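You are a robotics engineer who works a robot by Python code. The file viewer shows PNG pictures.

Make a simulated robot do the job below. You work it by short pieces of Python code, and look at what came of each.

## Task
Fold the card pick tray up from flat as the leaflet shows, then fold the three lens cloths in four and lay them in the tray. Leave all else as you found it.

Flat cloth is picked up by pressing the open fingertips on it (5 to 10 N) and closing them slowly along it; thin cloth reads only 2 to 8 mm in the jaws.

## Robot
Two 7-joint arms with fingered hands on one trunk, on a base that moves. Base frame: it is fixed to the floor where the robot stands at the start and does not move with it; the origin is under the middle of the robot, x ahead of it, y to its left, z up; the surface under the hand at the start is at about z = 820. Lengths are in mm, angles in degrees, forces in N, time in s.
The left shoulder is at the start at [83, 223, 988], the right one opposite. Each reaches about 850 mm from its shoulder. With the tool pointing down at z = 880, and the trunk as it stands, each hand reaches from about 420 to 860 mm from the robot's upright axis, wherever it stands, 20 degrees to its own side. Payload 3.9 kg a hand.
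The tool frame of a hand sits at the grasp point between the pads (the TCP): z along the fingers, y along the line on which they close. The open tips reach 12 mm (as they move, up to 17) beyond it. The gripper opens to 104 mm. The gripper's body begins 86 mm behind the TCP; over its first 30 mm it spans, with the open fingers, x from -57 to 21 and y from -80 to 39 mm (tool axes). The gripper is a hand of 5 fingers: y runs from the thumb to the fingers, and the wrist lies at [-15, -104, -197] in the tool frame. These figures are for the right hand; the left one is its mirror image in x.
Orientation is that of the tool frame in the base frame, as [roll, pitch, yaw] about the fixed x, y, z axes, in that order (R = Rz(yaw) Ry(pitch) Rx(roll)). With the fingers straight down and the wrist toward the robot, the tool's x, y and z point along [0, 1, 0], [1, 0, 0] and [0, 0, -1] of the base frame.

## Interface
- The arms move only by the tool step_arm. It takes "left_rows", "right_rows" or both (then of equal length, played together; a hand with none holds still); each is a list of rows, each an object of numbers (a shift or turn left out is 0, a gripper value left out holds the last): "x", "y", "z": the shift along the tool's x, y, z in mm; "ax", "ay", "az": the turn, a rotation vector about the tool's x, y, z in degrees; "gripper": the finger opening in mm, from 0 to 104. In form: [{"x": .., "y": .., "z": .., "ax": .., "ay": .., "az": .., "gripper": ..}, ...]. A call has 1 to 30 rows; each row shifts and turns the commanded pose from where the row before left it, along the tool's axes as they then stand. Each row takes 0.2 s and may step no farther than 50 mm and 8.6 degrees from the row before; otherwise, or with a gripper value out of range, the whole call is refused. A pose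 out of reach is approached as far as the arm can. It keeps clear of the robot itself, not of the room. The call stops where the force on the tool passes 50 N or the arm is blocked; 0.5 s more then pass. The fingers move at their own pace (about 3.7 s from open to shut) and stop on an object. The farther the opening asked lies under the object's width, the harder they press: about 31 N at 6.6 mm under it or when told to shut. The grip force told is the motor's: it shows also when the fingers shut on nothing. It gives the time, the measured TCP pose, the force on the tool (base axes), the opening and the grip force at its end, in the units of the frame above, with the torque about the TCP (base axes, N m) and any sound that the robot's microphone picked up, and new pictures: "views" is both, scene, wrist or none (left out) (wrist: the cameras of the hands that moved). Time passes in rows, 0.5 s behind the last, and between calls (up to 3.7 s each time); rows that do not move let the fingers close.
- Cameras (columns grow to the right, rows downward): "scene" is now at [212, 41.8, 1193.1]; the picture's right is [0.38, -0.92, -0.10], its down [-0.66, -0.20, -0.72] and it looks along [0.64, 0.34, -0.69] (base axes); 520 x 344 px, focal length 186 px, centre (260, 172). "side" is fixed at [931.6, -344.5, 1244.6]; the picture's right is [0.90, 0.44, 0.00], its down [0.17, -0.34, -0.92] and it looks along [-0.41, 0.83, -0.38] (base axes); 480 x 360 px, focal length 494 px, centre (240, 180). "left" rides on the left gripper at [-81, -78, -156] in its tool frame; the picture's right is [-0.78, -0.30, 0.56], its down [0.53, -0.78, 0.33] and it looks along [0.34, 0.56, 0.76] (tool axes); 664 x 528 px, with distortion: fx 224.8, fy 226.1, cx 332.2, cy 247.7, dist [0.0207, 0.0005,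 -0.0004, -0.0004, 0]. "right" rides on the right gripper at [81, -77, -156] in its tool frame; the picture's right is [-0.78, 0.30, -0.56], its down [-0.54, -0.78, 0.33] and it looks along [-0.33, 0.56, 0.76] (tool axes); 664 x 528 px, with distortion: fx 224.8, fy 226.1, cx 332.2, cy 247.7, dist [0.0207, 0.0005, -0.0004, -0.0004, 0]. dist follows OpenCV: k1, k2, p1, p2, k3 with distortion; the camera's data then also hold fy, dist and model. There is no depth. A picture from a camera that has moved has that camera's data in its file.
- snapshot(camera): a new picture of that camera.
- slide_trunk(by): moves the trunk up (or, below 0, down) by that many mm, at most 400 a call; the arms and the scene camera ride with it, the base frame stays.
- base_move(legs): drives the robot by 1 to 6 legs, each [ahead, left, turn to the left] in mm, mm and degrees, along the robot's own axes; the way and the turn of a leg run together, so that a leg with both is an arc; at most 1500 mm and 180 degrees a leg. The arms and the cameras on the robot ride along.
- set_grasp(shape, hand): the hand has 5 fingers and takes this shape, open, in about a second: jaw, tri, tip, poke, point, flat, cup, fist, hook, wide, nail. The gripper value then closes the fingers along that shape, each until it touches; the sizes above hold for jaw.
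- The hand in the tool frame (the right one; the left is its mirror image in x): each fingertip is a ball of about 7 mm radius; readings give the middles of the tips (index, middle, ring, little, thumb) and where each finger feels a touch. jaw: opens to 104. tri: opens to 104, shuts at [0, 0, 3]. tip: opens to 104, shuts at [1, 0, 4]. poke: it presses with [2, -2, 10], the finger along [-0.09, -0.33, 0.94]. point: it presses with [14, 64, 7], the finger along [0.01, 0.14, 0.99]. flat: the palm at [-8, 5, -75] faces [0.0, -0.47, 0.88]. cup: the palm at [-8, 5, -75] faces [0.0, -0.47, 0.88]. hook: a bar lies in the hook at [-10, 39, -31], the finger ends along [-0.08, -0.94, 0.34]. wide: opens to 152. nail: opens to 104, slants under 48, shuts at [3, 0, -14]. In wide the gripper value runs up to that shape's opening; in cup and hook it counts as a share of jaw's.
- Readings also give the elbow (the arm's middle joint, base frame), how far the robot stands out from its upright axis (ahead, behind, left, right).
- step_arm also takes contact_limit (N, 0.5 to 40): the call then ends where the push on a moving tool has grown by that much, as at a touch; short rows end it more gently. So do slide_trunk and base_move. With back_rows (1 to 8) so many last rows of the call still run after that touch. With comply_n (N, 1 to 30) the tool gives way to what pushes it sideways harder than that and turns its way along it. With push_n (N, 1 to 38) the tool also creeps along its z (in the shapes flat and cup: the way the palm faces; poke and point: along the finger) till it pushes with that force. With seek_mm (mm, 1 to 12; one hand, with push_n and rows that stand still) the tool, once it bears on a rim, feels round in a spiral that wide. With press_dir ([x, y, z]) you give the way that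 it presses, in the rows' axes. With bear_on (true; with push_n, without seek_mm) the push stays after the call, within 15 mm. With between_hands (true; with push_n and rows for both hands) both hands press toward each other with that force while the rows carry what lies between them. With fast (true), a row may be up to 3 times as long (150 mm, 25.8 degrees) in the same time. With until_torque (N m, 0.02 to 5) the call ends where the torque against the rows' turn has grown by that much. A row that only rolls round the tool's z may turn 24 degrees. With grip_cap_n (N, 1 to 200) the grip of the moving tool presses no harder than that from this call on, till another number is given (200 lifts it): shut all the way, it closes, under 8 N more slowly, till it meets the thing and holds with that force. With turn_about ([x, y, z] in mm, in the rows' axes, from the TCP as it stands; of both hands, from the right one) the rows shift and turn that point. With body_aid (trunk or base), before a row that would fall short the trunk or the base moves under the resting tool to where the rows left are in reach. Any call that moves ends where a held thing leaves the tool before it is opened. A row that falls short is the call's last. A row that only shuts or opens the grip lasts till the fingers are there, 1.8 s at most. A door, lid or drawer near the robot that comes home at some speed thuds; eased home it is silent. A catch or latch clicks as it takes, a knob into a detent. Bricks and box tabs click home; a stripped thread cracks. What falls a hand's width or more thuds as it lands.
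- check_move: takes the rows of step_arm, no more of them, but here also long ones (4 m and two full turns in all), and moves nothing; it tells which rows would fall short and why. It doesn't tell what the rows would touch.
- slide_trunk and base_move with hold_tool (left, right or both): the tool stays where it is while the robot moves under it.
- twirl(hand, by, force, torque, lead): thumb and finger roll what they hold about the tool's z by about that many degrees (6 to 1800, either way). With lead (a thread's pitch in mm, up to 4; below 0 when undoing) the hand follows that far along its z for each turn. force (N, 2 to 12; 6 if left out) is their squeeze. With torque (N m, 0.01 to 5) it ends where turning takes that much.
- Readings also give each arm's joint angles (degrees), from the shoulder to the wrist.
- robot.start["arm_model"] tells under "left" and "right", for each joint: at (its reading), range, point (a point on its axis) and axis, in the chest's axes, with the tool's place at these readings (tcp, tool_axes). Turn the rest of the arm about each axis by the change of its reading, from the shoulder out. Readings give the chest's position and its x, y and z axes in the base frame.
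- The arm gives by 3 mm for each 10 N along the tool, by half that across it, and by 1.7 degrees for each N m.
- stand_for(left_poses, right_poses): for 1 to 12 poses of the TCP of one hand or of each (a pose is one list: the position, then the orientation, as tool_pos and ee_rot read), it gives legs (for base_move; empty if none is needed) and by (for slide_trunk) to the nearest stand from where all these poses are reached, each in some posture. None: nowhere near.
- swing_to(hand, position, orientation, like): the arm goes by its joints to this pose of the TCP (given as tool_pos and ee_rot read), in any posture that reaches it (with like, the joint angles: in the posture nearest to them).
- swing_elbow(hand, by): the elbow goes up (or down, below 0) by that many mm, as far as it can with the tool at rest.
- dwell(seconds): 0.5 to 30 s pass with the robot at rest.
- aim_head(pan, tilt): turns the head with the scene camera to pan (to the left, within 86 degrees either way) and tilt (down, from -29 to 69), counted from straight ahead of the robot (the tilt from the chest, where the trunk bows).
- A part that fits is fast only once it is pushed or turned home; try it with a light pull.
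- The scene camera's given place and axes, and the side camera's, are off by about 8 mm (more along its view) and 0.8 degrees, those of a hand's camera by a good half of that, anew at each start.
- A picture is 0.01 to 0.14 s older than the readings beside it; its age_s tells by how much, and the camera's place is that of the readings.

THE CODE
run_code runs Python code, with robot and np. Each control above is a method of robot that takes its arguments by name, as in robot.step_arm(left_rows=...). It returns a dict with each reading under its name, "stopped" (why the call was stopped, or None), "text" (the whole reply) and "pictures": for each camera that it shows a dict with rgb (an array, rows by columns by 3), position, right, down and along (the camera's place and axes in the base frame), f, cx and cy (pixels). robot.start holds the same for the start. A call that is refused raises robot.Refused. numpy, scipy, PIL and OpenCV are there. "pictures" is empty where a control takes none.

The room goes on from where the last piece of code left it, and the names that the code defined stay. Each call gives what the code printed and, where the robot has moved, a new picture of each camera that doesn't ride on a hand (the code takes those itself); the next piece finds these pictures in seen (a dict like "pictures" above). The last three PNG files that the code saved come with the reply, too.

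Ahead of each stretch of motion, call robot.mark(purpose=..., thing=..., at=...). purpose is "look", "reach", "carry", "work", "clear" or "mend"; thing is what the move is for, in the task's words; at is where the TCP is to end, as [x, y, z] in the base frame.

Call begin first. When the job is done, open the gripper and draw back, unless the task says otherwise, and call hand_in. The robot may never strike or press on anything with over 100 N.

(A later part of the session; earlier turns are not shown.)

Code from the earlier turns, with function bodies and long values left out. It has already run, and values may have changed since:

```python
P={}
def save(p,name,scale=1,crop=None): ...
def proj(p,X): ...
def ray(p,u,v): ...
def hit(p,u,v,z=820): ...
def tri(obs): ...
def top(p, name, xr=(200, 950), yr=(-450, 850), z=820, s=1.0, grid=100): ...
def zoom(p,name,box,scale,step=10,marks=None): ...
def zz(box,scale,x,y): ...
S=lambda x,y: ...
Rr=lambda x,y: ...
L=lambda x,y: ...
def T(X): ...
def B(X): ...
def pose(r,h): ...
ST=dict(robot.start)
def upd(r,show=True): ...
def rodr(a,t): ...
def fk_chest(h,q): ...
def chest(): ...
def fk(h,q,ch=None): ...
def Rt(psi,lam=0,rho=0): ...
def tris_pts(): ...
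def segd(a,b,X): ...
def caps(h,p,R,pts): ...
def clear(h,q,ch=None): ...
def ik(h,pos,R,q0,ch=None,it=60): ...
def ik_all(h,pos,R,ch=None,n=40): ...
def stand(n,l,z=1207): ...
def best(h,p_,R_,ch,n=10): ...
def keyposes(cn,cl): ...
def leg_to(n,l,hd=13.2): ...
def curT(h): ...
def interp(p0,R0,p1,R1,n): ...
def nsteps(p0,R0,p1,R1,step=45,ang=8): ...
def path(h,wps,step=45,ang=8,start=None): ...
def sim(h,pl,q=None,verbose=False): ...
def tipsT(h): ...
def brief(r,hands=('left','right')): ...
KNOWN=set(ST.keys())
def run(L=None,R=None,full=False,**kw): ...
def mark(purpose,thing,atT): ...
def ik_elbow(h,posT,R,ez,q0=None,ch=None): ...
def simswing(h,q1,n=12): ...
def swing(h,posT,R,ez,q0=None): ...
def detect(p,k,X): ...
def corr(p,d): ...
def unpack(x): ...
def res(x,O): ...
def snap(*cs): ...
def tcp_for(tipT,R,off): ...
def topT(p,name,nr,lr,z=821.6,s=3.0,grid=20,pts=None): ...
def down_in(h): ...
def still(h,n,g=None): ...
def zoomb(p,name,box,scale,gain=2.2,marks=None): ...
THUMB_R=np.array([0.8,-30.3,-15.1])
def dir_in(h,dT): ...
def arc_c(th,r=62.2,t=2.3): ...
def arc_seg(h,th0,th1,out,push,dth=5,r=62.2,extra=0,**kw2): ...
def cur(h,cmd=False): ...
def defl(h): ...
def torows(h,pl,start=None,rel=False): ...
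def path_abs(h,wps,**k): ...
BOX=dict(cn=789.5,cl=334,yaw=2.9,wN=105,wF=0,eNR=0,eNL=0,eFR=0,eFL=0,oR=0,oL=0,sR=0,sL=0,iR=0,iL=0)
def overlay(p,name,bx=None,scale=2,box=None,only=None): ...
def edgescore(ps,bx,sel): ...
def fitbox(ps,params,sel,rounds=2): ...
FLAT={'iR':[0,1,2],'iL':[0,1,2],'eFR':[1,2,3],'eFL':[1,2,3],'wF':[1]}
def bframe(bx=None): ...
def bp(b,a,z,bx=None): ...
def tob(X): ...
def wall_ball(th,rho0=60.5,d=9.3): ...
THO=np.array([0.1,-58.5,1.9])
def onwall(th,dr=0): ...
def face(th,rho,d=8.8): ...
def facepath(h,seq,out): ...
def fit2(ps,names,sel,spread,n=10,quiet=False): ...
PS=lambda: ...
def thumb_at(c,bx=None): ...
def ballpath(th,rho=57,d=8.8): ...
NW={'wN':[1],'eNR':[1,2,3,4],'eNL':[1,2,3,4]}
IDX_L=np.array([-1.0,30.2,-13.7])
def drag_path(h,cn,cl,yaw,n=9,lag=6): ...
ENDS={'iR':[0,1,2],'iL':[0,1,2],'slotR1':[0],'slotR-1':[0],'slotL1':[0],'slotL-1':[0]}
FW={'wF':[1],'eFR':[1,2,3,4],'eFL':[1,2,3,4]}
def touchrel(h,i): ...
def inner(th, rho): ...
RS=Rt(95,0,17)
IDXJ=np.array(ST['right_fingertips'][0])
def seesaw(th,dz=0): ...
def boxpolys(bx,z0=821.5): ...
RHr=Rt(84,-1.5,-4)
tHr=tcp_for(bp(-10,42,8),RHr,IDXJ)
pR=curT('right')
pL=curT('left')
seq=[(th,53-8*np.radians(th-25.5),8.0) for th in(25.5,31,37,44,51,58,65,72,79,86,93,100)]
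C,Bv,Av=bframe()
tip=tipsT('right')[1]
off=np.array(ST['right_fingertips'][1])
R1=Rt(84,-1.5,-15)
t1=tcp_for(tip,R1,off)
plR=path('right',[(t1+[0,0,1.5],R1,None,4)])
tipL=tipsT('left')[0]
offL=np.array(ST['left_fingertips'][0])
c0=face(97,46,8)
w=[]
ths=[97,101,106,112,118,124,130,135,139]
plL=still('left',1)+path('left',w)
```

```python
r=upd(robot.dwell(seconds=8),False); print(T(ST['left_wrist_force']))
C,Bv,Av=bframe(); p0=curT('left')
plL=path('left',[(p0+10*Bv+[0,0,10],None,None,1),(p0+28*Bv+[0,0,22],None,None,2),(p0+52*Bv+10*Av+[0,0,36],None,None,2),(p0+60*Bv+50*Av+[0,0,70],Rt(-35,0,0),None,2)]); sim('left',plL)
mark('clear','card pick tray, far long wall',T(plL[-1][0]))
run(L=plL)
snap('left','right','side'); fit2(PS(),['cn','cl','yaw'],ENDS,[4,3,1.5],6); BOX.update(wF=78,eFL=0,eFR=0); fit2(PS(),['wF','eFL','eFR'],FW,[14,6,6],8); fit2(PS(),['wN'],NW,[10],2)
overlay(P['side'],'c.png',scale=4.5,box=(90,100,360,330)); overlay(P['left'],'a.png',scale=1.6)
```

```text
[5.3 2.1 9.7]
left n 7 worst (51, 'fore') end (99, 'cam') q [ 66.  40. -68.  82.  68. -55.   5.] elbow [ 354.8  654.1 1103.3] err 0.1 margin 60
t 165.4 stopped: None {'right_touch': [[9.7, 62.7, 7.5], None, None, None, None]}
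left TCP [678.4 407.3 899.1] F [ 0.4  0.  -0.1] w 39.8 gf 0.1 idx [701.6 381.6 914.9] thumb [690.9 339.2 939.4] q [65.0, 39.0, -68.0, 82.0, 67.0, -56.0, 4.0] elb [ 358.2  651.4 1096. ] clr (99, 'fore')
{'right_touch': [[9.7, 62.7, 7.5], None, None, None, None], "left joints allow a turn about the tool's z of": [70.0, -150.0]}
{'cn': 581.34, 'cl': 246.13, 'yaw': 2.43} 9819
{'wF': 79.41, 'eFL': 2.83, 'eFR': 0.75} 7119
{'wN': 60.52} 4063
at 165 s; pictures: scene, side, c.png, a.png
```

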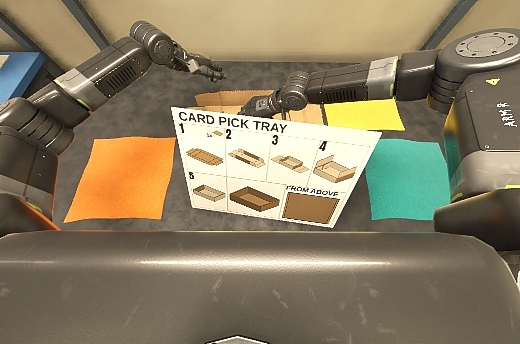

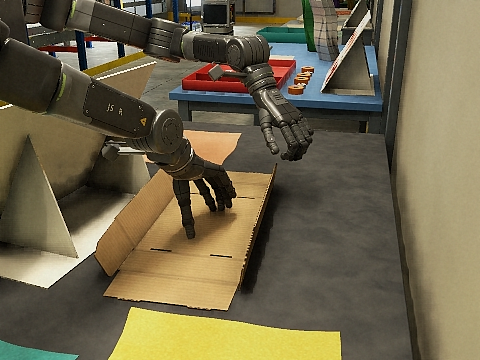

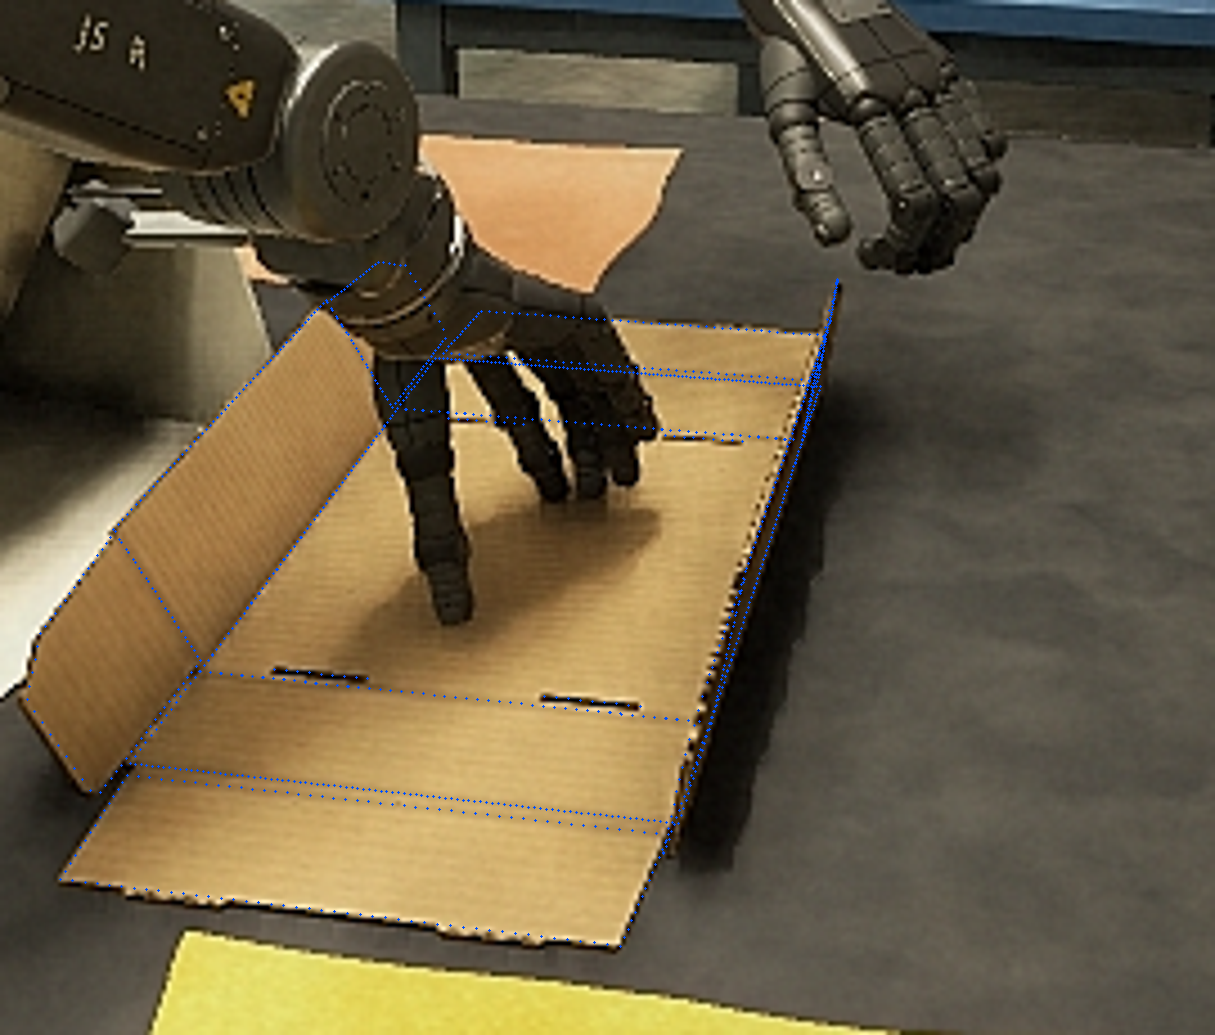

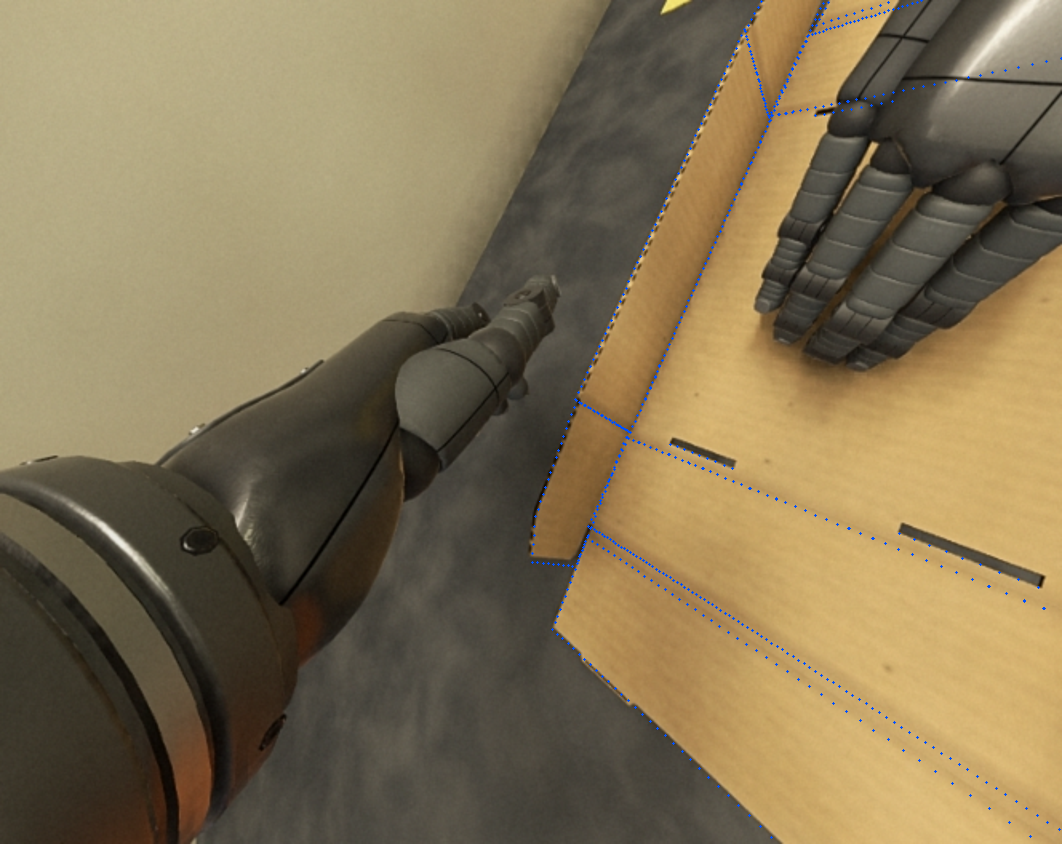

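```python
IDXJ=np.array([6,58.5,2.8]); RHr=Rt(92,-1,-6); tHr=tcp_for(bp(-12,-62,8),RHr,IDXJ)
plR=path('right',[(curT('right')+[0,-8,22],None,None,1),(tHr+[0,10,18],RHr,None,3),(tHr+[0,0,6],RHr,None,1)]); sim('right',plR)
mark('reach','card pick tray, floor',tHr)
run(R=plR)
C0=bframe()[0]; C1=np.array([655,251,821.5]); rot=rodr([0,0,1],np.radians(-BOX['yaw'])); t2=C1+rot@(tHr-C0)
pl=path('right',[(tHr+[0,0,-1],RHr,None,4),(tHr+(t2-tHr)*0.05+[0,0,-1],RHr,None,1),(t2+[0,0,-1],rot@RHr,None,6),(None,None,None,1)]); sim('right',pl)
mark('carry','card pick tray',t2)
run(R=pl,push_n=14,press_dir=down_in('right'))
mark('work','card pick tray, hold the floor down',t2)
run(R=path('right',[(curT('right')+[-2,-2,0],None,None,2),(None,None,None,2)]),push_n=24,press_dir=down_in('right'),bear_on=True)
mark('reach','card pick tray, far left ear',bp(70,215,35))
upd(robot.set_grasp(shape='nail',hand='left'),False)
snap('left','right','side'); BOX.update(cn=648,cl=251,yaw=0); fit2(PS(),['cn','cl','yaw'],ENDS,[10,6,3],10); fit2(PS(),['wF'],FW,[8],2); fit2(PS(),['wN'],NW,[8],2)
overlay(P['side'],'c.png',scale=4,box=(110,100,400,340)); overlay(P['left'],'a.png',scale=1.6); print(ST['left_fingertips'])
```

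```text
right n 5 worst (53, 'cam') end (74, 'fore') q [  82.   38. -106.   85.  116.  -41.  -64.] elbow [ 377.9 -173.2 1156.8] err 0.0 margin 41
t 166.9 stopped: None {'right_touch': [[6.5, 59.4, 8.7], [-6.1, 65.0, 10.0], None, None, None]}
right TCP [579.8 121.7 835.9] F [-0.6  0.9  7.3] w 97.8 gf 0.0 idx [572.  179.6 828.9] thumb [582.4  62.7 838.2] q [83.0, 37.0, -108.0, 85.0, 114.0, -42.0, -62.0] elb [ 383.8 -168.1 1162. ] clr (75, 'fore')
{'right_touch': [[6.5, 59.4, 8.7], [-6.1, 65.0, 10.0], None, None, None], "right joints allow a turn about the tool's z of": [20.0, -130.0]}
right n 12 worst (58, 'upper') end (58, 'upper') q [  79.   29. -101.   65.  122.  -47.  -73.] elbow [ 403.7 -126.8 1138.5] err 0.1 margin 42
t 169.7 stopped: None {'right_touch': [None, [-6.9, 63.2, 11.3], None, None, None]}
right TCP [646.1 130.4 833.2] F [-4.9  0.  12.9] w 97.8 gf 0.0 idx [640.  188.7 829.4] thumb [647.3  71.3 833.5] q [78.0, 29.0, -99.0, 64.0, 120.0, -49.0, -74.0] elb [ 400.4 -127.8 1133. ] clr (58, 'upper')
{'right_touch': [None, [-6.9, 63.2, 11.3], None, None, None], "right joints allow a turn about the tool's z of": [20.0, -50.0]}
t 171.1 stopped: None {'left_mean force': [0.46, 0.19, 0.24], 'right_mean force': [-3.12, -1.64, 21.59], 'right_touch': [[7.3, 58.6, 8.5], [-7.5, 63.1, 11.2], None, None, [1.4, -59.9, 8.5]]}
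right TCP [645.8 130.2 831.2] F [-3.  -1.1 22.7] w 95.7 gf 0.0 idx [640.2 189.4 828.1] thumb [646.7  71.1 830.4] q [76.0, 30.0, -98.0, 65.0, 121.0, -48.0, -75.0] elb [ 398.5 -131.5 1129. ] clr (59, 'upper')
{'left_mean force': [0.46, 0.19, 0.24], 'right_mean force': [-3.12, -1.64, 21.59], 'right_still pressing with': 24, 'right_touch': [[7.3, 58.6, 8.5], [-7.5, 63.1, 11.2], None, None, [1.4, -59.9, 8.5]], "right joints allow a turn about the tool's z of": [20.0, -50.0]}
{'cn': 641.4, 'cl': 227.49, 'yaw': 1.93} 8690
{'wF': 84.28} 6748
{'wN': 54.26} 3591
[[-0.9, 57.5, 1.5], [9.2, -2.4, -42.1], [25.2, -5.7, -52.8], [38.0, -6.9, -57.1], [-5.0, -56.2, 2.8]]
at 172 s; pictures: scene, side, c.png, a.png
```

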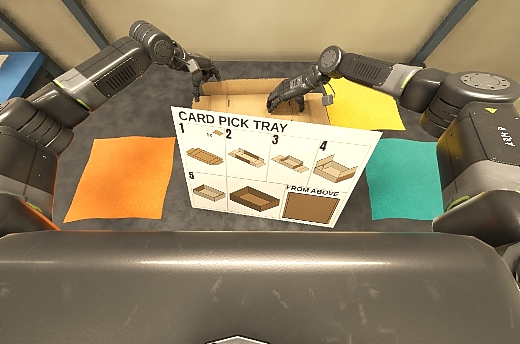

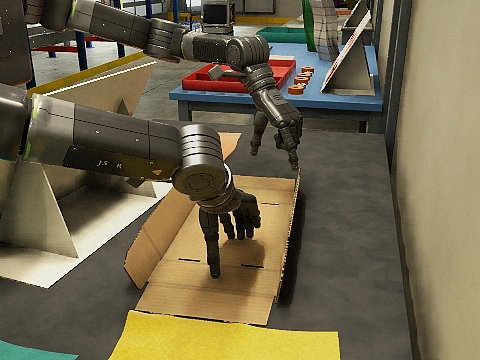

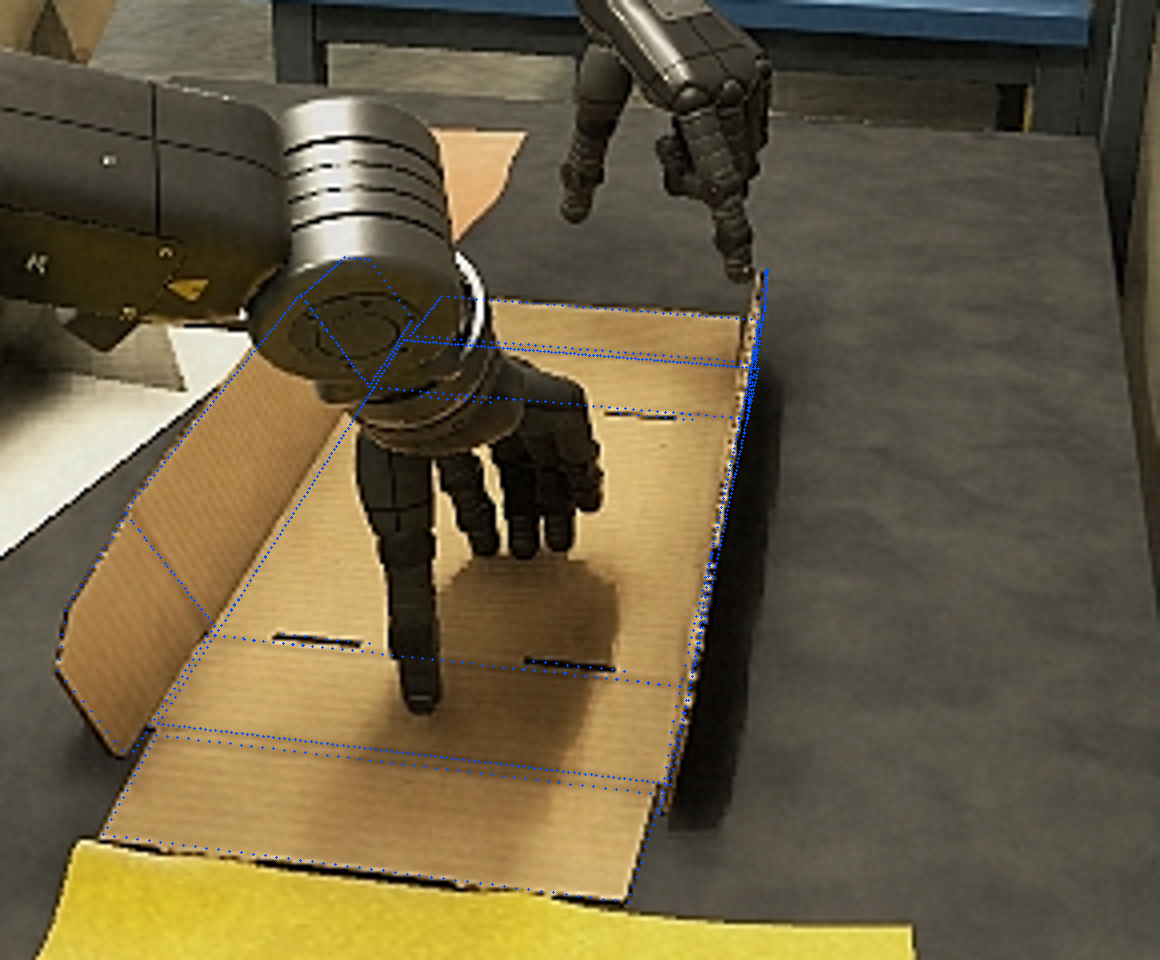

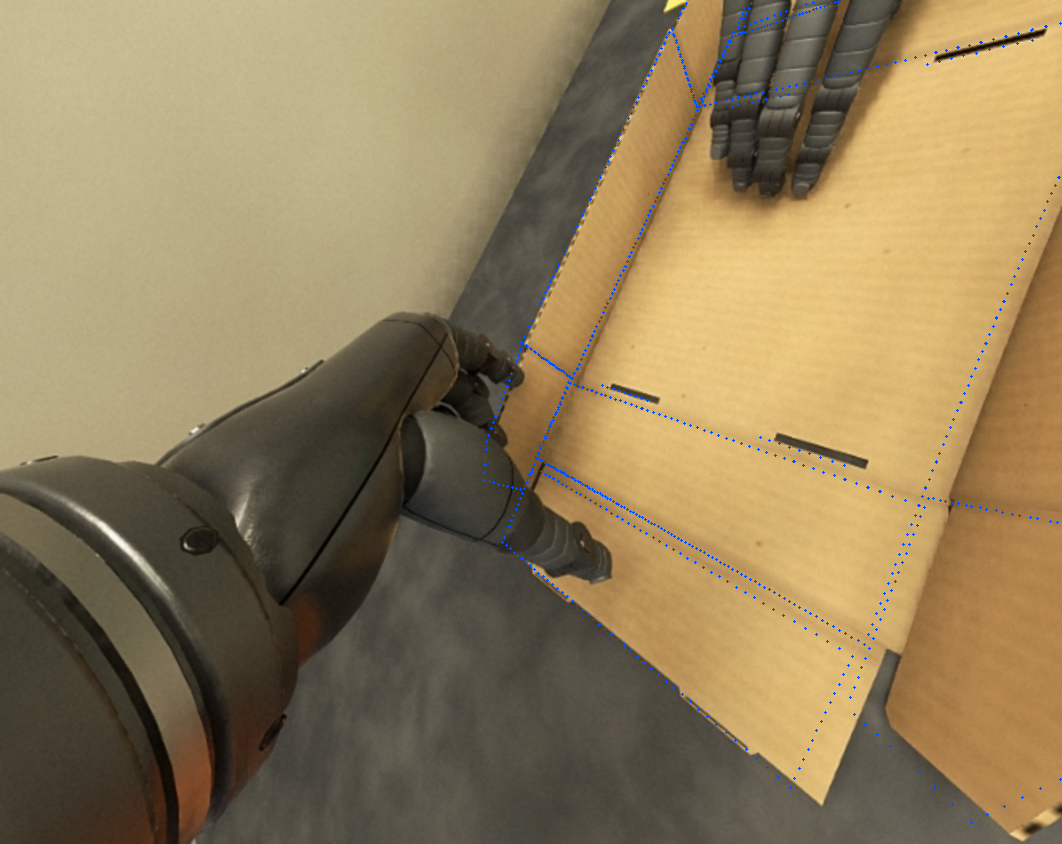

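```python
def run(L=None,R=None,full=False,ab=False,**kw):
    "ab: the way points are true places; allow for the give of a tool that starts out loaded"
    a={}; n=max(len(L) if L else 0,len(R) if R else 0)
    for h,pl in(('left',L),('right',R)):
        if pl:
            st=None
            if ab is True or ab==h: p,R_=cur(h); st=(p+defl(h),R_)
            rows=torows(h,pl,st); rows+= [{'x':0.0}]*(n-len(rows)); a[h+'_rows']=rows
    for h in('left','right'): ST[h+'_touch']=None
    r=robot.step_arm(**a,**kw); upd(r,full)
    print('t',r['time'],'stopped:',r['stopped'],{k:v for k,v in r.items() if k not in KNOWN and k!='pictures' and 'joints allow' not in k and 'mean' not in k and 'touch' not in k})
    for h,pl in(('left',L),('right',R)):
        if pl:
            q=ST[h+'_joint angles']; tp=tipsT(h)
            print(' ',h,'TCP',curT(h),'F',T(ST[h+'_wrist_force']),'w',ST[h+'_width'],'gf',ST[h+'_finger_force'],'idx',tob(tp[0]),'thumb',tob(tp[4]),'touch',[(i,touchrel(h,i).tolist()) for i in range(5) if touchrel(h,i) is not None],'q',np.round(q).astype(int).tolist(),'clr',clear(h,q))
    return r
p0=curT('right'); mark('mend','card pick tray',p0+[10,33,0])
pl=path('right',[(p0+[1,3,0],None,None,2),(p0+[10,33,0],None,None,4),(None,None,None,1)]); sim('right',pl)
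run(R=pl,push_n=15,press_dir=down_in('right'))
run(R=path('right',[(curT('right')+[-1,-3,0],None,None,2),(None,None,None,2)]),push_n=24,press_dir=down_in('right'),bear_on=True)
snap('left','right','side'); BOX.update(cn=646,cl=255,yaw=0,wN=60.5,wF=79,eFL=0,eFR=0)
SLOT={'slotR1':[0],'slotR-1':[0],'slotL1':[0],'slotL-1':[0]}
fit2(PS(),['cn','cl','yaw'],{**ENDS,**NW,**FW},[8,8,3],14); fit2(PS(),['cn','cl','yaw'],ENDS,[1.5,1.5,.6],3); fit2(PS(),['wF'],FW,[6],2); fit2(PS(),['wN'],NW,[6],2)
overlay(P['side'],'c.png',scale=4,box=(110,100,400,340)); overlay(P['left'],'a.png',scale=1.6); print(ST['left_fingertips'],[tob(t).tolist() for t in tipsT('right')])
```

```text
right n 7 worst (37, 'upper') end (37, 'upper') q [ 77.  25. -98.  60. 121. -48. -73.] elbow [ 408.2 -104.6 1125.9] err 0.1 margin 43
t 174.1 stopped: None {}
  right TCP [658.4 157.9 832.2] F [ 0.7 -2.5 10.6] w 101.9 gf 0.0 idx [ 11.5 -10.7   6.6] thumb [  12.5 -128.9    9.7] touch [(0, [0.7, -0.5, -5.5]), (1, [-2.6, 3.5, -8.5])] q [77, 25, -98, 61, 119, -48, -72] clr (39, 'upper')
t 175.4 stopped: None {'right_still pressing with': 24}
  right TCP [659.3 160.  830.5] F [ 2.6  0.4 21.6] w 96.7 gf 0.0 idx [11.8 -9.3  5.5] thumb [  13.3 -128.9    7.7] touch [(0, [0.9, 0.4, -5.2]), (1, [-3.7, 2.3, -8.0]), (4, [-1.1, 0.2, -6.8])] q [76, 25, -97, 60, 119, -48, -72] clr (37, 'upper')
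{'cn': 646.33, 'cl': 254.39, 'yaw': 4.66} 22205
{'cn': 646.89, 'cl': 254.84, 'yaw': 4.75} 9862
{'wF': 80.62} 7782
{'wN': 59.76} 4635
[[0.9, 57.3, 1.8], [8.6, -3.6, -47.6], [26.0, -6.8, -55.5], [36.9, -8.8, -62.1], [-0.8, -59.8, 2.0]] [[3.6, -36.7, 5.5], [23.5, -31.8, 8.7], [37.0, -38.2, 11.8], [49.9, -42.8, 33.7], [-0.8, -156.2, 7.7]]
at 176 s; pictures: scene, side, c.png, a.png
```

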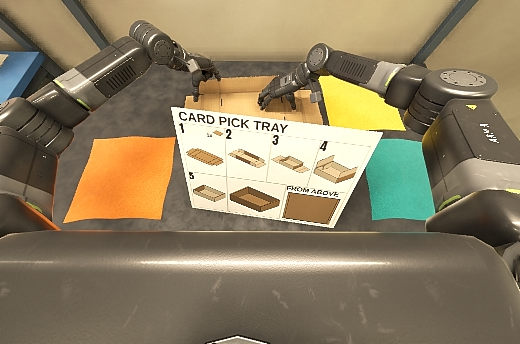

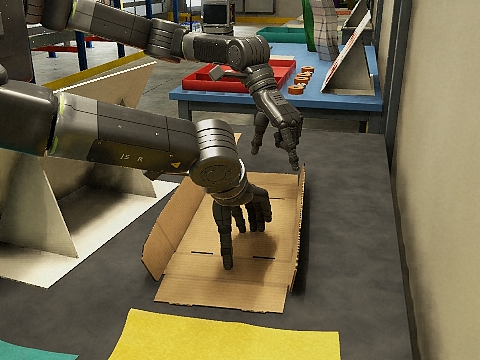

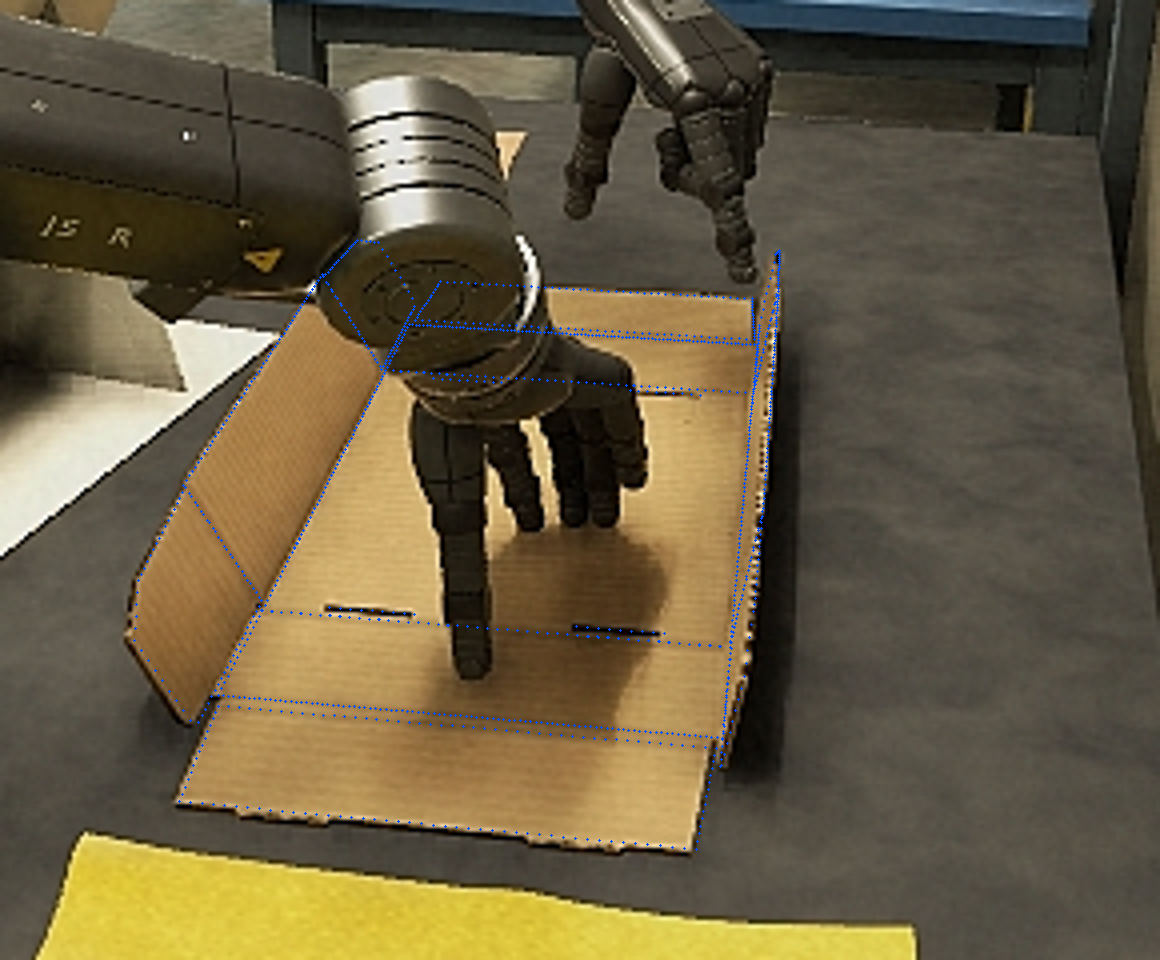

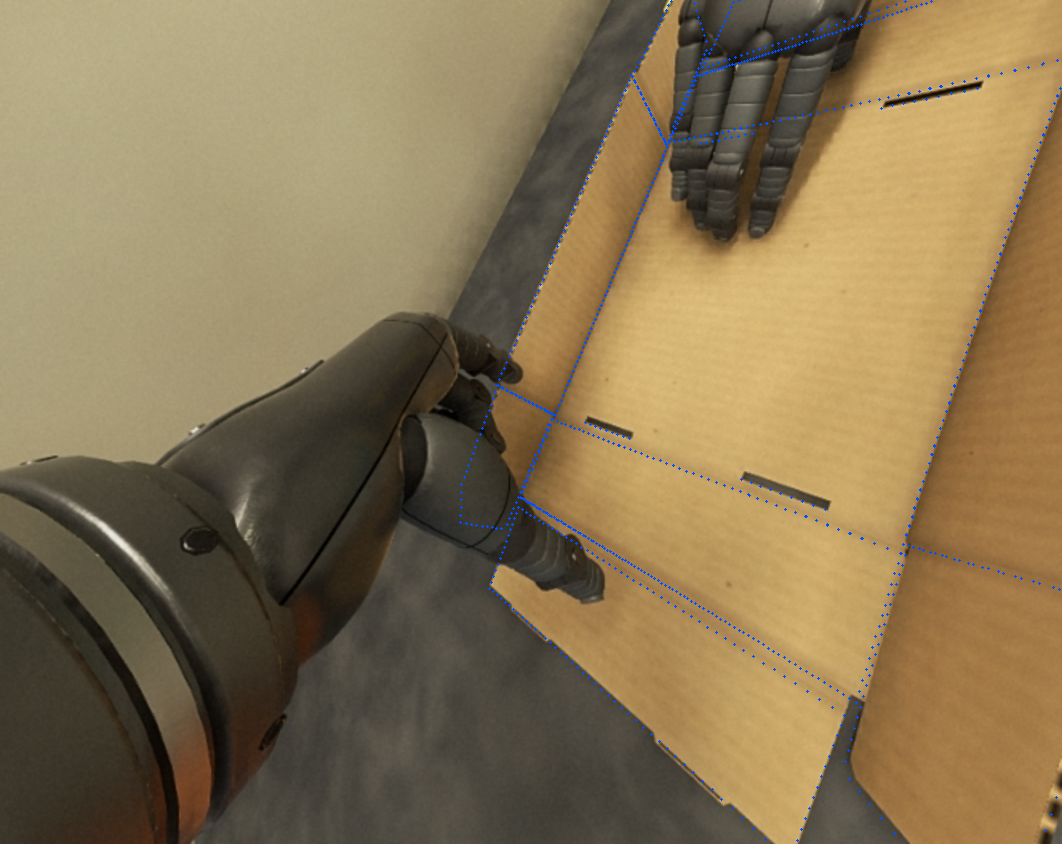

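```python
def ear_ball(j,i,e,x,z,bh,d=9.3):
    "ball pushing an ear (j: +1 far, -1 near; i: +1 left, -1 right) at fold angle e, x from its hinge"
    a=np.radians(e); dv=np.array([-j*np.sin(a),i*np.cos(a)]); nv_=np.array([-j*np.cos(a),-i*np.sin(a)])
    c=np.array([j*bh,i*119.5])+x*dv-d*nv_; return bp(c[0],c[1],z)
IDXO=np.array([0,58,1.8]); RE=Rt(-20+BOX['yaw'],6,0)
def eL(e,dz=0,d=9.3): return tcp_for(ear_ball(1,1,e,66-8.5*np.radians(e),36-3*e/135+dz,99,d),RE,IDXO)
w=[(eL(0,45,26),RE,None,3),(eL(0,0,24),RE,None,3),(eL(0,0,12),RE,None,1)]+[(eL(e),RE) for e in range(0,133,12)]
plL=path('left',w); sim('left',plL)
mark('work','card pick tray, far left ear',w[-1][0])
run(L=plL)
snap('left','right','side'); fit2(PS(),['cn','cl','yaw'],ENDS,[2,2,1],3)
BOX.update(wF=85,eFL=132); fit2(PS(),['wF','eFL'],FW,[12,14],6)
overlay(P['side'],'c.png',scale=4,box=(110,100,400,340)); overlay(P['left'],'a.png',scale=1.6)
```

```text
left n 19 worst (34, 'fore') end (34, 'fore') q [ 52.  38. -67.  97.  31. -58.  47.] elbow [ 328.9  647.8 1043.9] err 0.2 margin 47
t 179.9 stopped: None {'right_still pressing with': 24}
  left TCP [640.4 369.8 850.9] F [-0.   0.8  0.1] w 91.0 gf 0.1 idx [46.8 97.6 29.5] thumb [-52.9 134.9  21.3] touch [(0, [5.8, -5.6, 2.7])] q [52, 38, -67, 97, 31, -58, 46] clr (33, 'fore')
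{'cn': 647.67, 'cl': 255.29, 'yaw': 4.57} 9404
{'wF': 83.43, 'eFL': 122.98} 7254
at 180 s; pictures: scene, side, c.png, a.png
```

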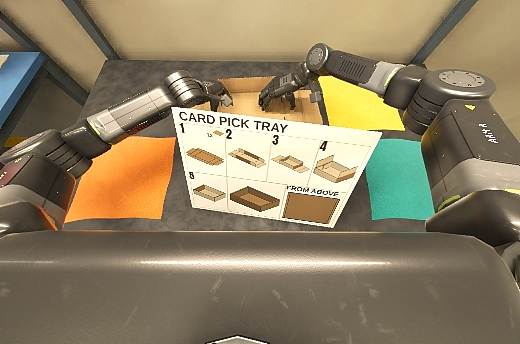

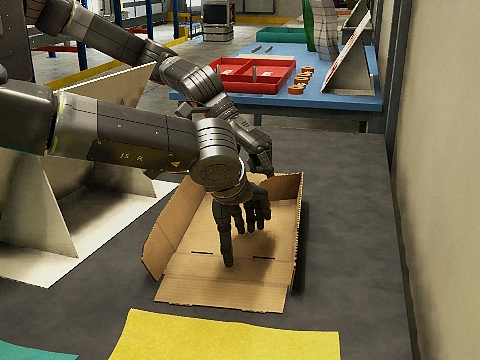

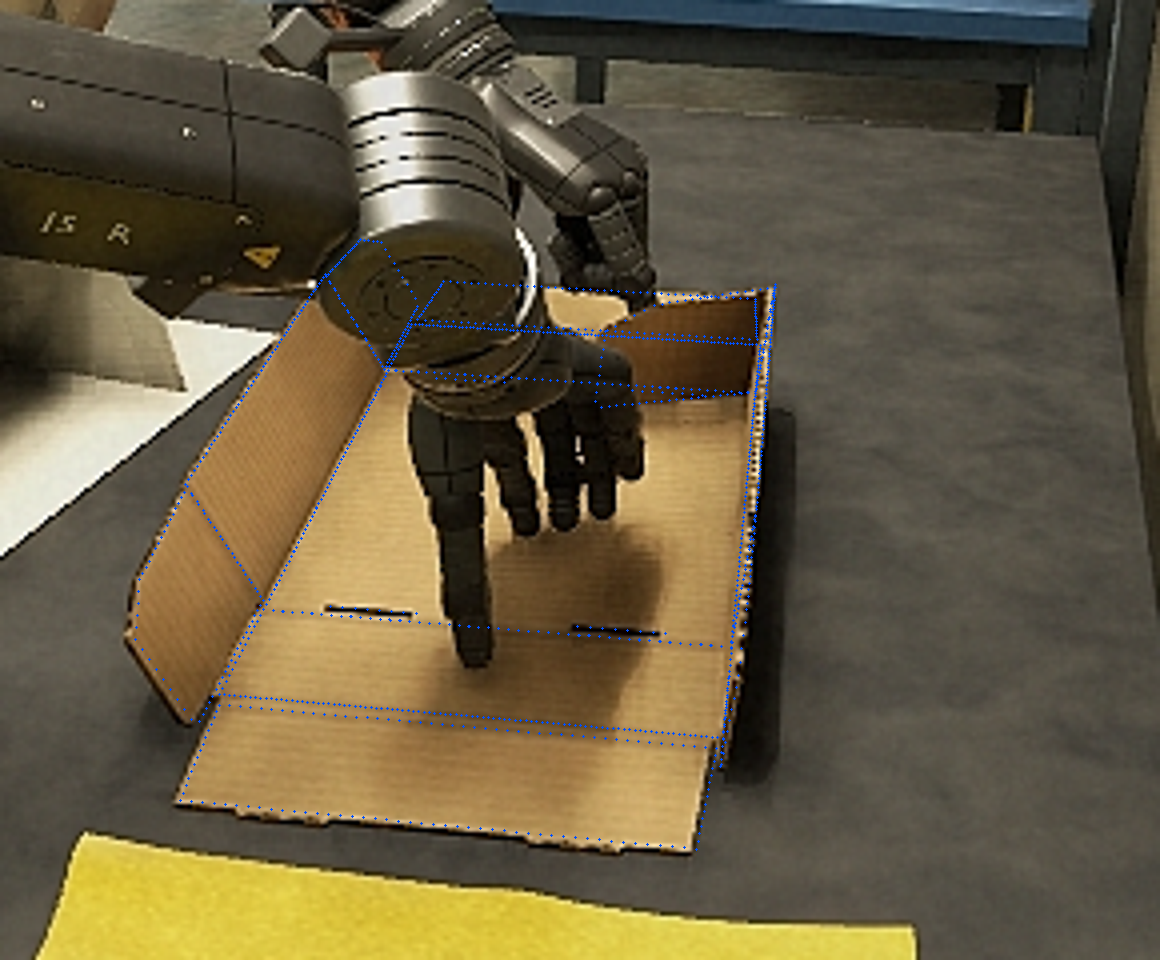

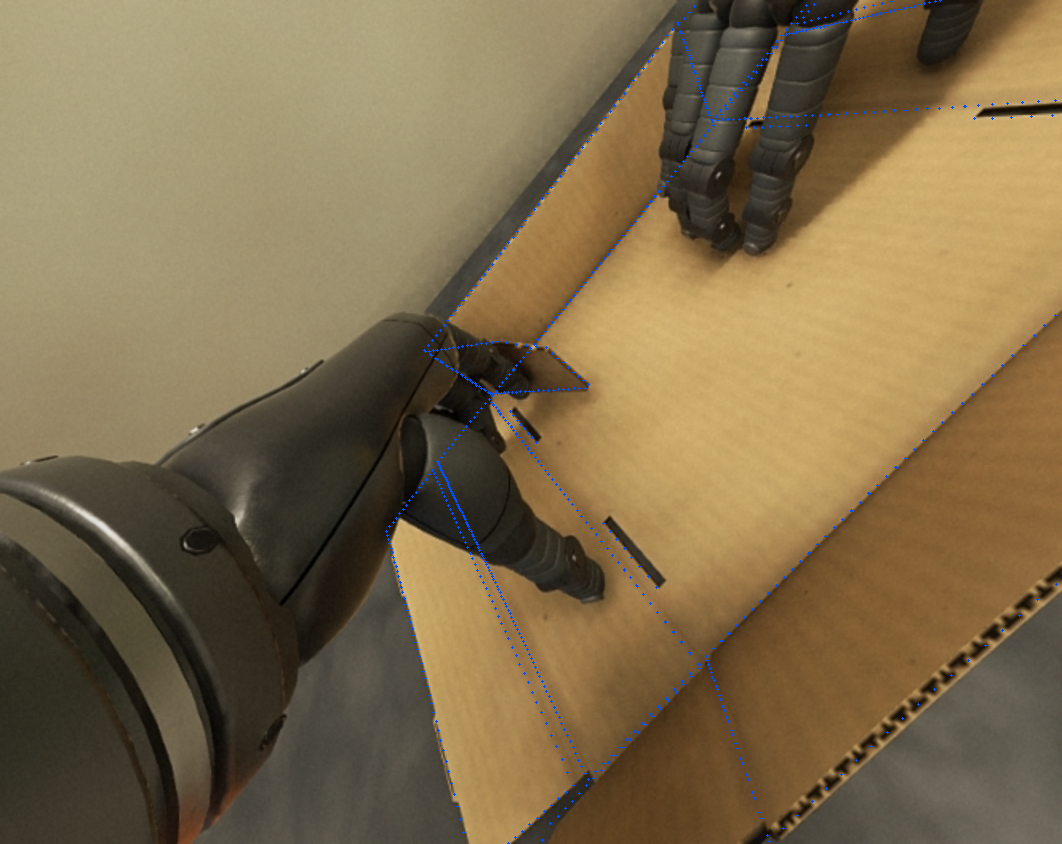

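```python
import inspect
print(BOX)
snap('scene','side','left','right')
overlay(P['scene'],'a.png',scale=2)
overlay(P['left'],'b.png',scale=1.5)
overlay(P['side'],'c.png',scale=2)
```

```text
{'cn': 647.67, 'cl': 255.29, 'yaw': 4.57, 'wN': 59.76, 'wF': 83.43, 'eNR': 0, 'eNL': 0, 'eFR': 0, 'eFL': 122.98, 'oR': 0, 'oL': 0, 'sR': 0, 'sL': 0, 'iR': 0, 'iL': 0, 'tip': 0}
at 182 s; pictures: a.png, b.png, c.png
```

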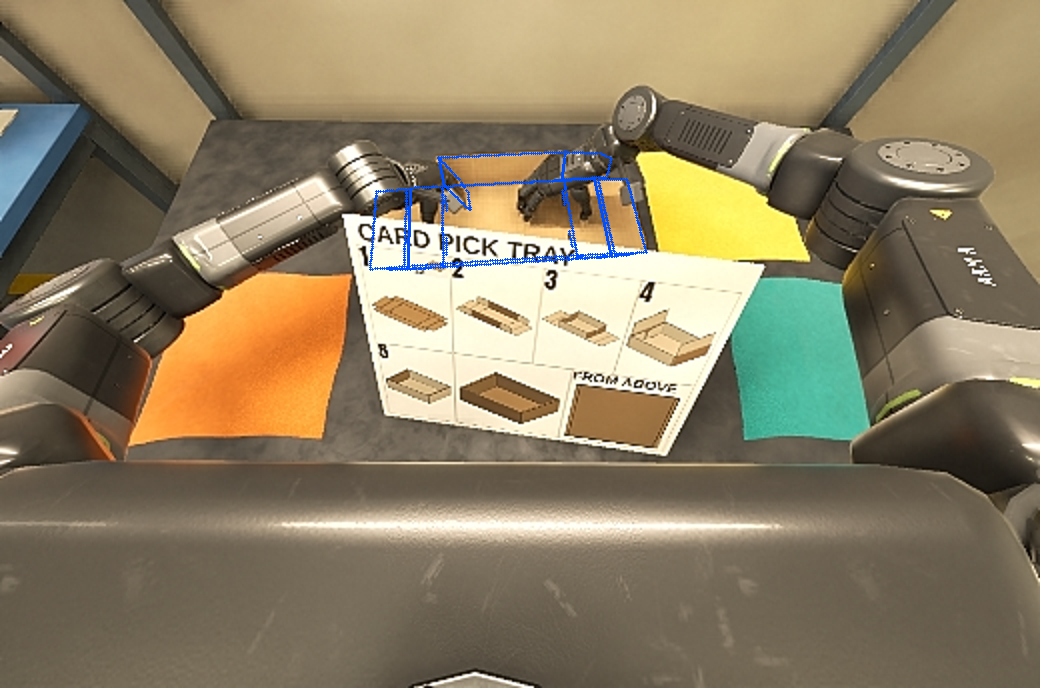

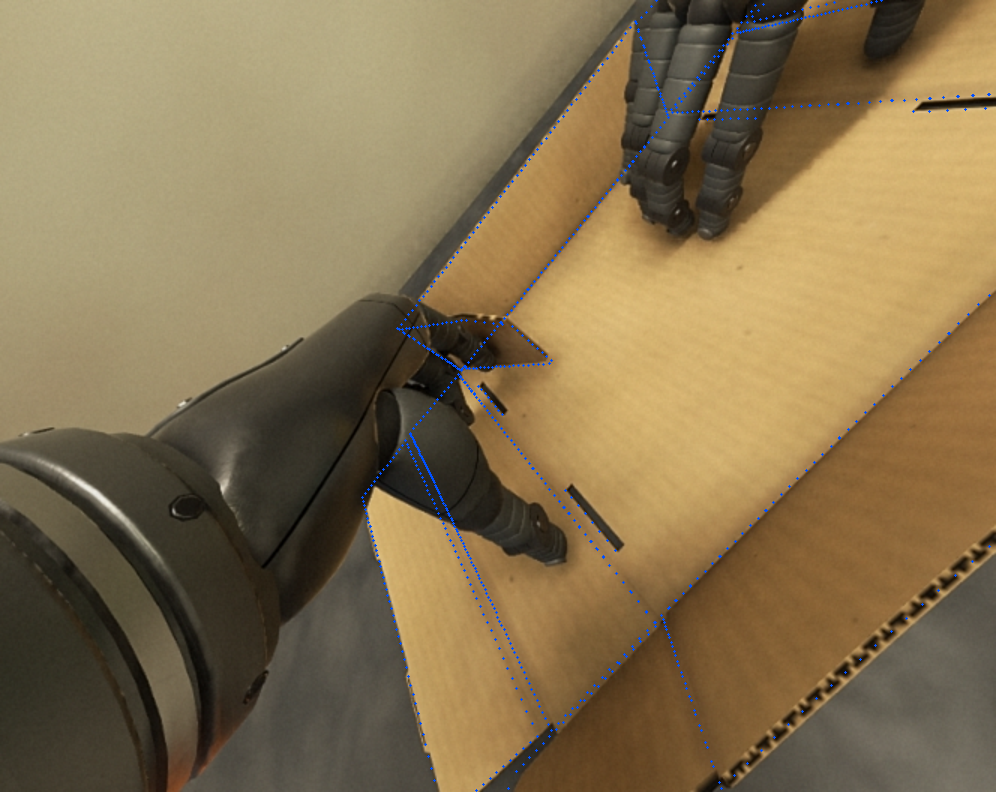

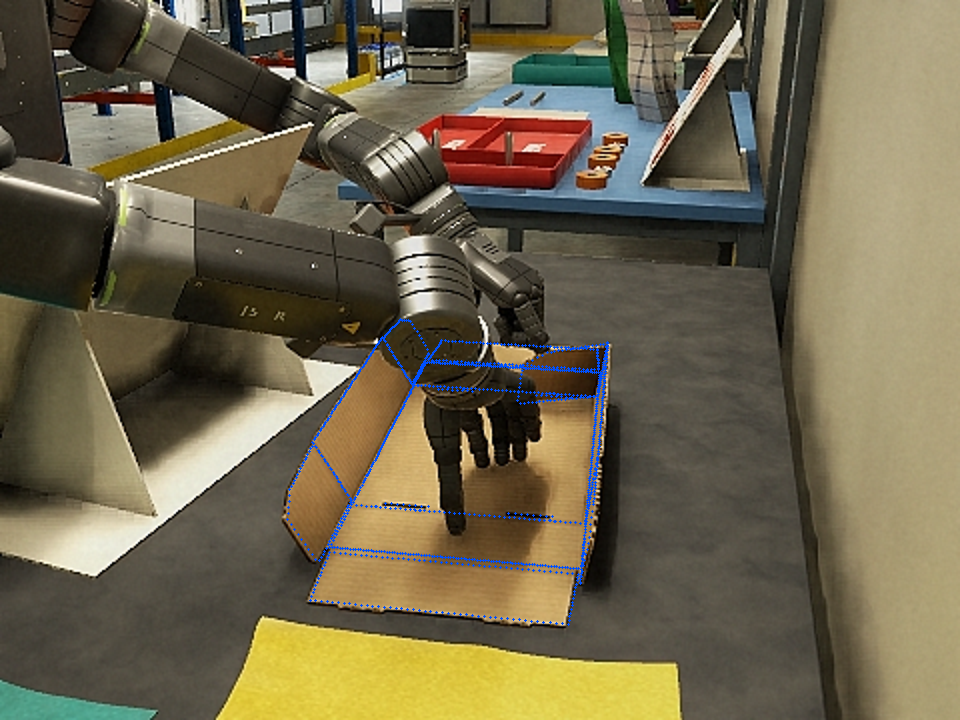

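```python
print(curT('left'),eL(132),T(ST['left_wrist_force']),T(ST['right_wrist_force']),curT('right'))
for e in (132,140,146,150):
    t=eL(e); print(e,t,tob(T(B(t)+RE@np.array(IDXO))))
print([tob(x) for x in tipsT('left')])
print([tob(x) for x in tipsT('right')])
print(IDXO,THO,IDX_L,IDXJ,THUMB_R)
pl=path('left',[(eL(e),RE) for e in (137,142,147)]); sim('left',pl)
```

```text
[640.4 369.8 850.9] [642.3 370.2 850.3] [-0.   0.8  0.1] [ 1.1  2.8 25.1] [657.9 162.8 832.5]
132 [642.3 370.2 850.3] [58.2 95.4 33.1]
140 [647.2 366.1 850.1] [62.8 90.9 32.9]
146 [651.1 363.5 850. ] [66.5 88.  32.8]
150 [653.8 362.  849.9] [69.  86.3 32.7]
[array([45.6, 97.4, 29.5]), array([ -3.2, 125.6,  76.4]), array([ -1. , 143.2,  84. ]), array([  0.2, 154.4,  90.4]), array([-54.1, 134.4,  21.3])]
[array([  2. , -42.6,   6.5]), array([ 17.9, -37.3,   9.9]), array([ 34.7, -35.4,  14.4]), array([ 47.7, -40. ,  36.2]), array([  -2.8, -148.4,    8.5])]
[ 0.  58.   1.8] [  0.1 -58.5   1.9] [ -1.   30.2 -13.7] [ 6.  58.5  2.8] [  0.8 -30.3 -15.1]
left n 3 worst (35, 'fore') end (36, 'fore') q [ 53.  36. -67.  94.  31. -58.  45.] elbow [ 335.6  637.4 1043.3] err 0.0 margin 50
at 182 s; pictures: none, as the robot has not moved
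```

```python
mark('work','card pick tray: far-left ear',eL(152))
r=run(L=path('left',[(eL(e),RE) for e in (139,146,152)]))
snap('left','side','right')
EFL=lambda k,i=None: k.startswith('eFL')
print(ST['left_fingertips'][0], list(boxpolys(BOX).keys()), FW, ENDS)
overlay(P['left'],'a.png',scale=3,box=(180,130,480,370))
save(P['right'],'b.png')
```

```text
t 183.1 stopped: None {'right_still pressing with': 24}
  left TCP [654.8 361.2 849.5] F [-0.2  0.3 -0.1] w 89.4 gf 0.1 idx [59.4 88.1 28.1] thumb [-40.6 124.1  19.9] touch [(0, [6.7, -5.4, 2.4])] q [53, 35, -67, 94, 31, -58, 45] clr (36, 'fore')
[-1.3, 46.8, 4.7] ['floor', 'wN', 'eNR', 'eNL', 'wF', 'eFR', 'eFL', 'oR', 'sR', 'iR', 'slotR-1', 'slotR1', 'oL', 'sL', 'iL', 'slotL-1', 'slotL1'] {'wF': [1], 'eFR': [1, 2, 3, 4], 'eFL': [1, 2, 3, 4]} {'iR': [0, 1, 2], 'iL': [0, 1, 2], 'slotR1': [0], 'slotR-1': [0], 'slotL1': [0], 'slotL-1': [0]}
at 183 s; pictures: scene, side, a.png, b.png
```

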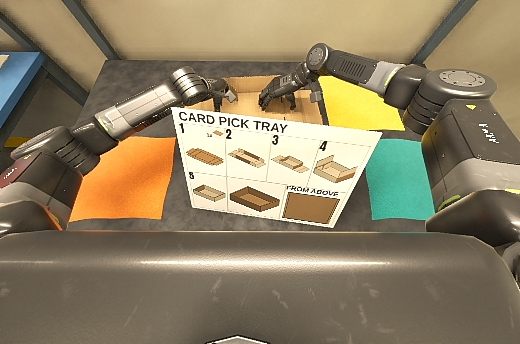

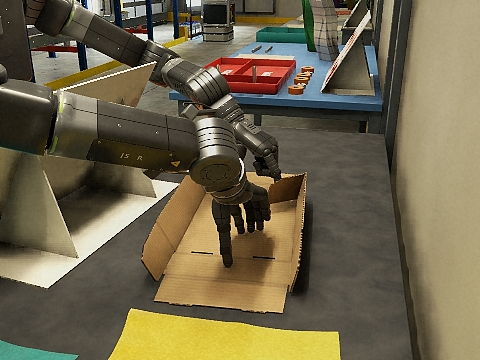

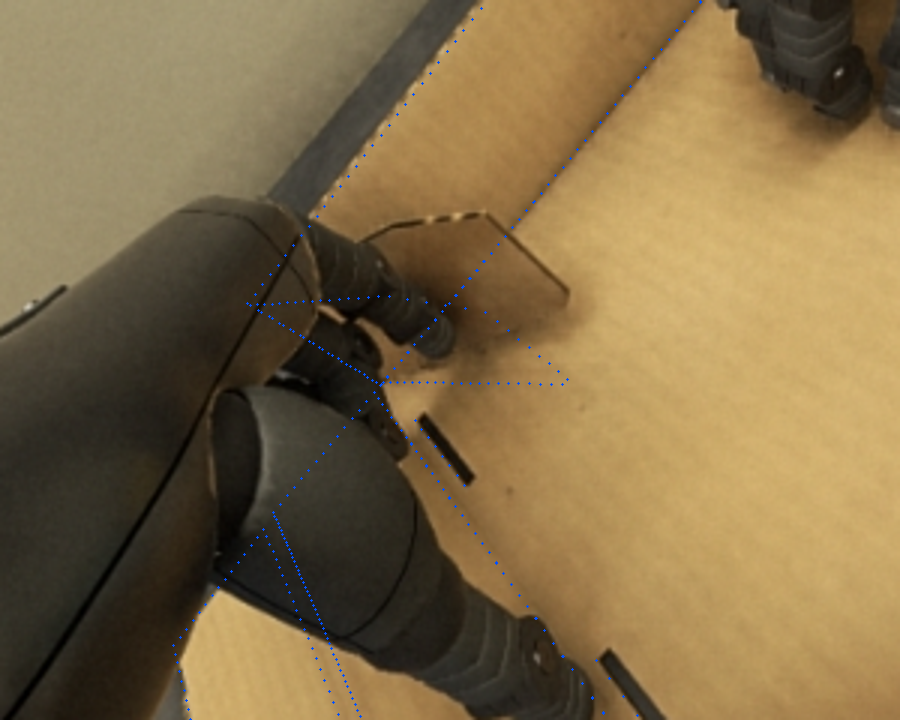

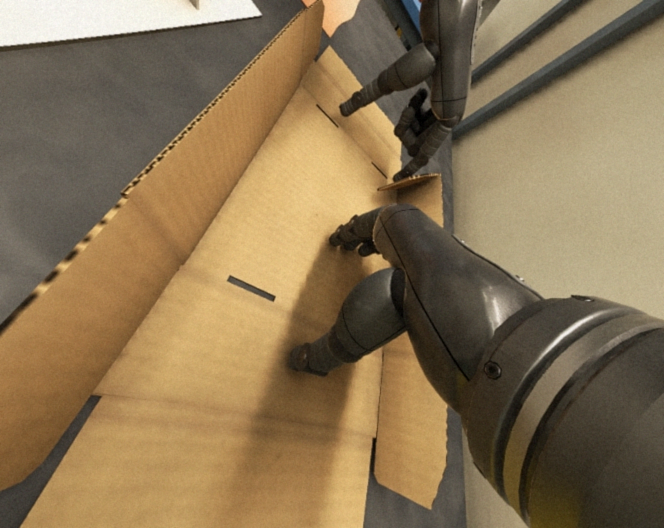

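```python
BOX['eFL']=138
fit2([P['left'],P['right']],['eFL','wF'],{'wF':[1],'eFL':[0,1,2,3,4]},[15,6])
overlay(P['left'],'a.png',scale=3,box=(180,130,480,370))
```

```text
{'eFL': 139.8, 'wF': 78.34} 3632
at 183 s; pictures: a.png
```

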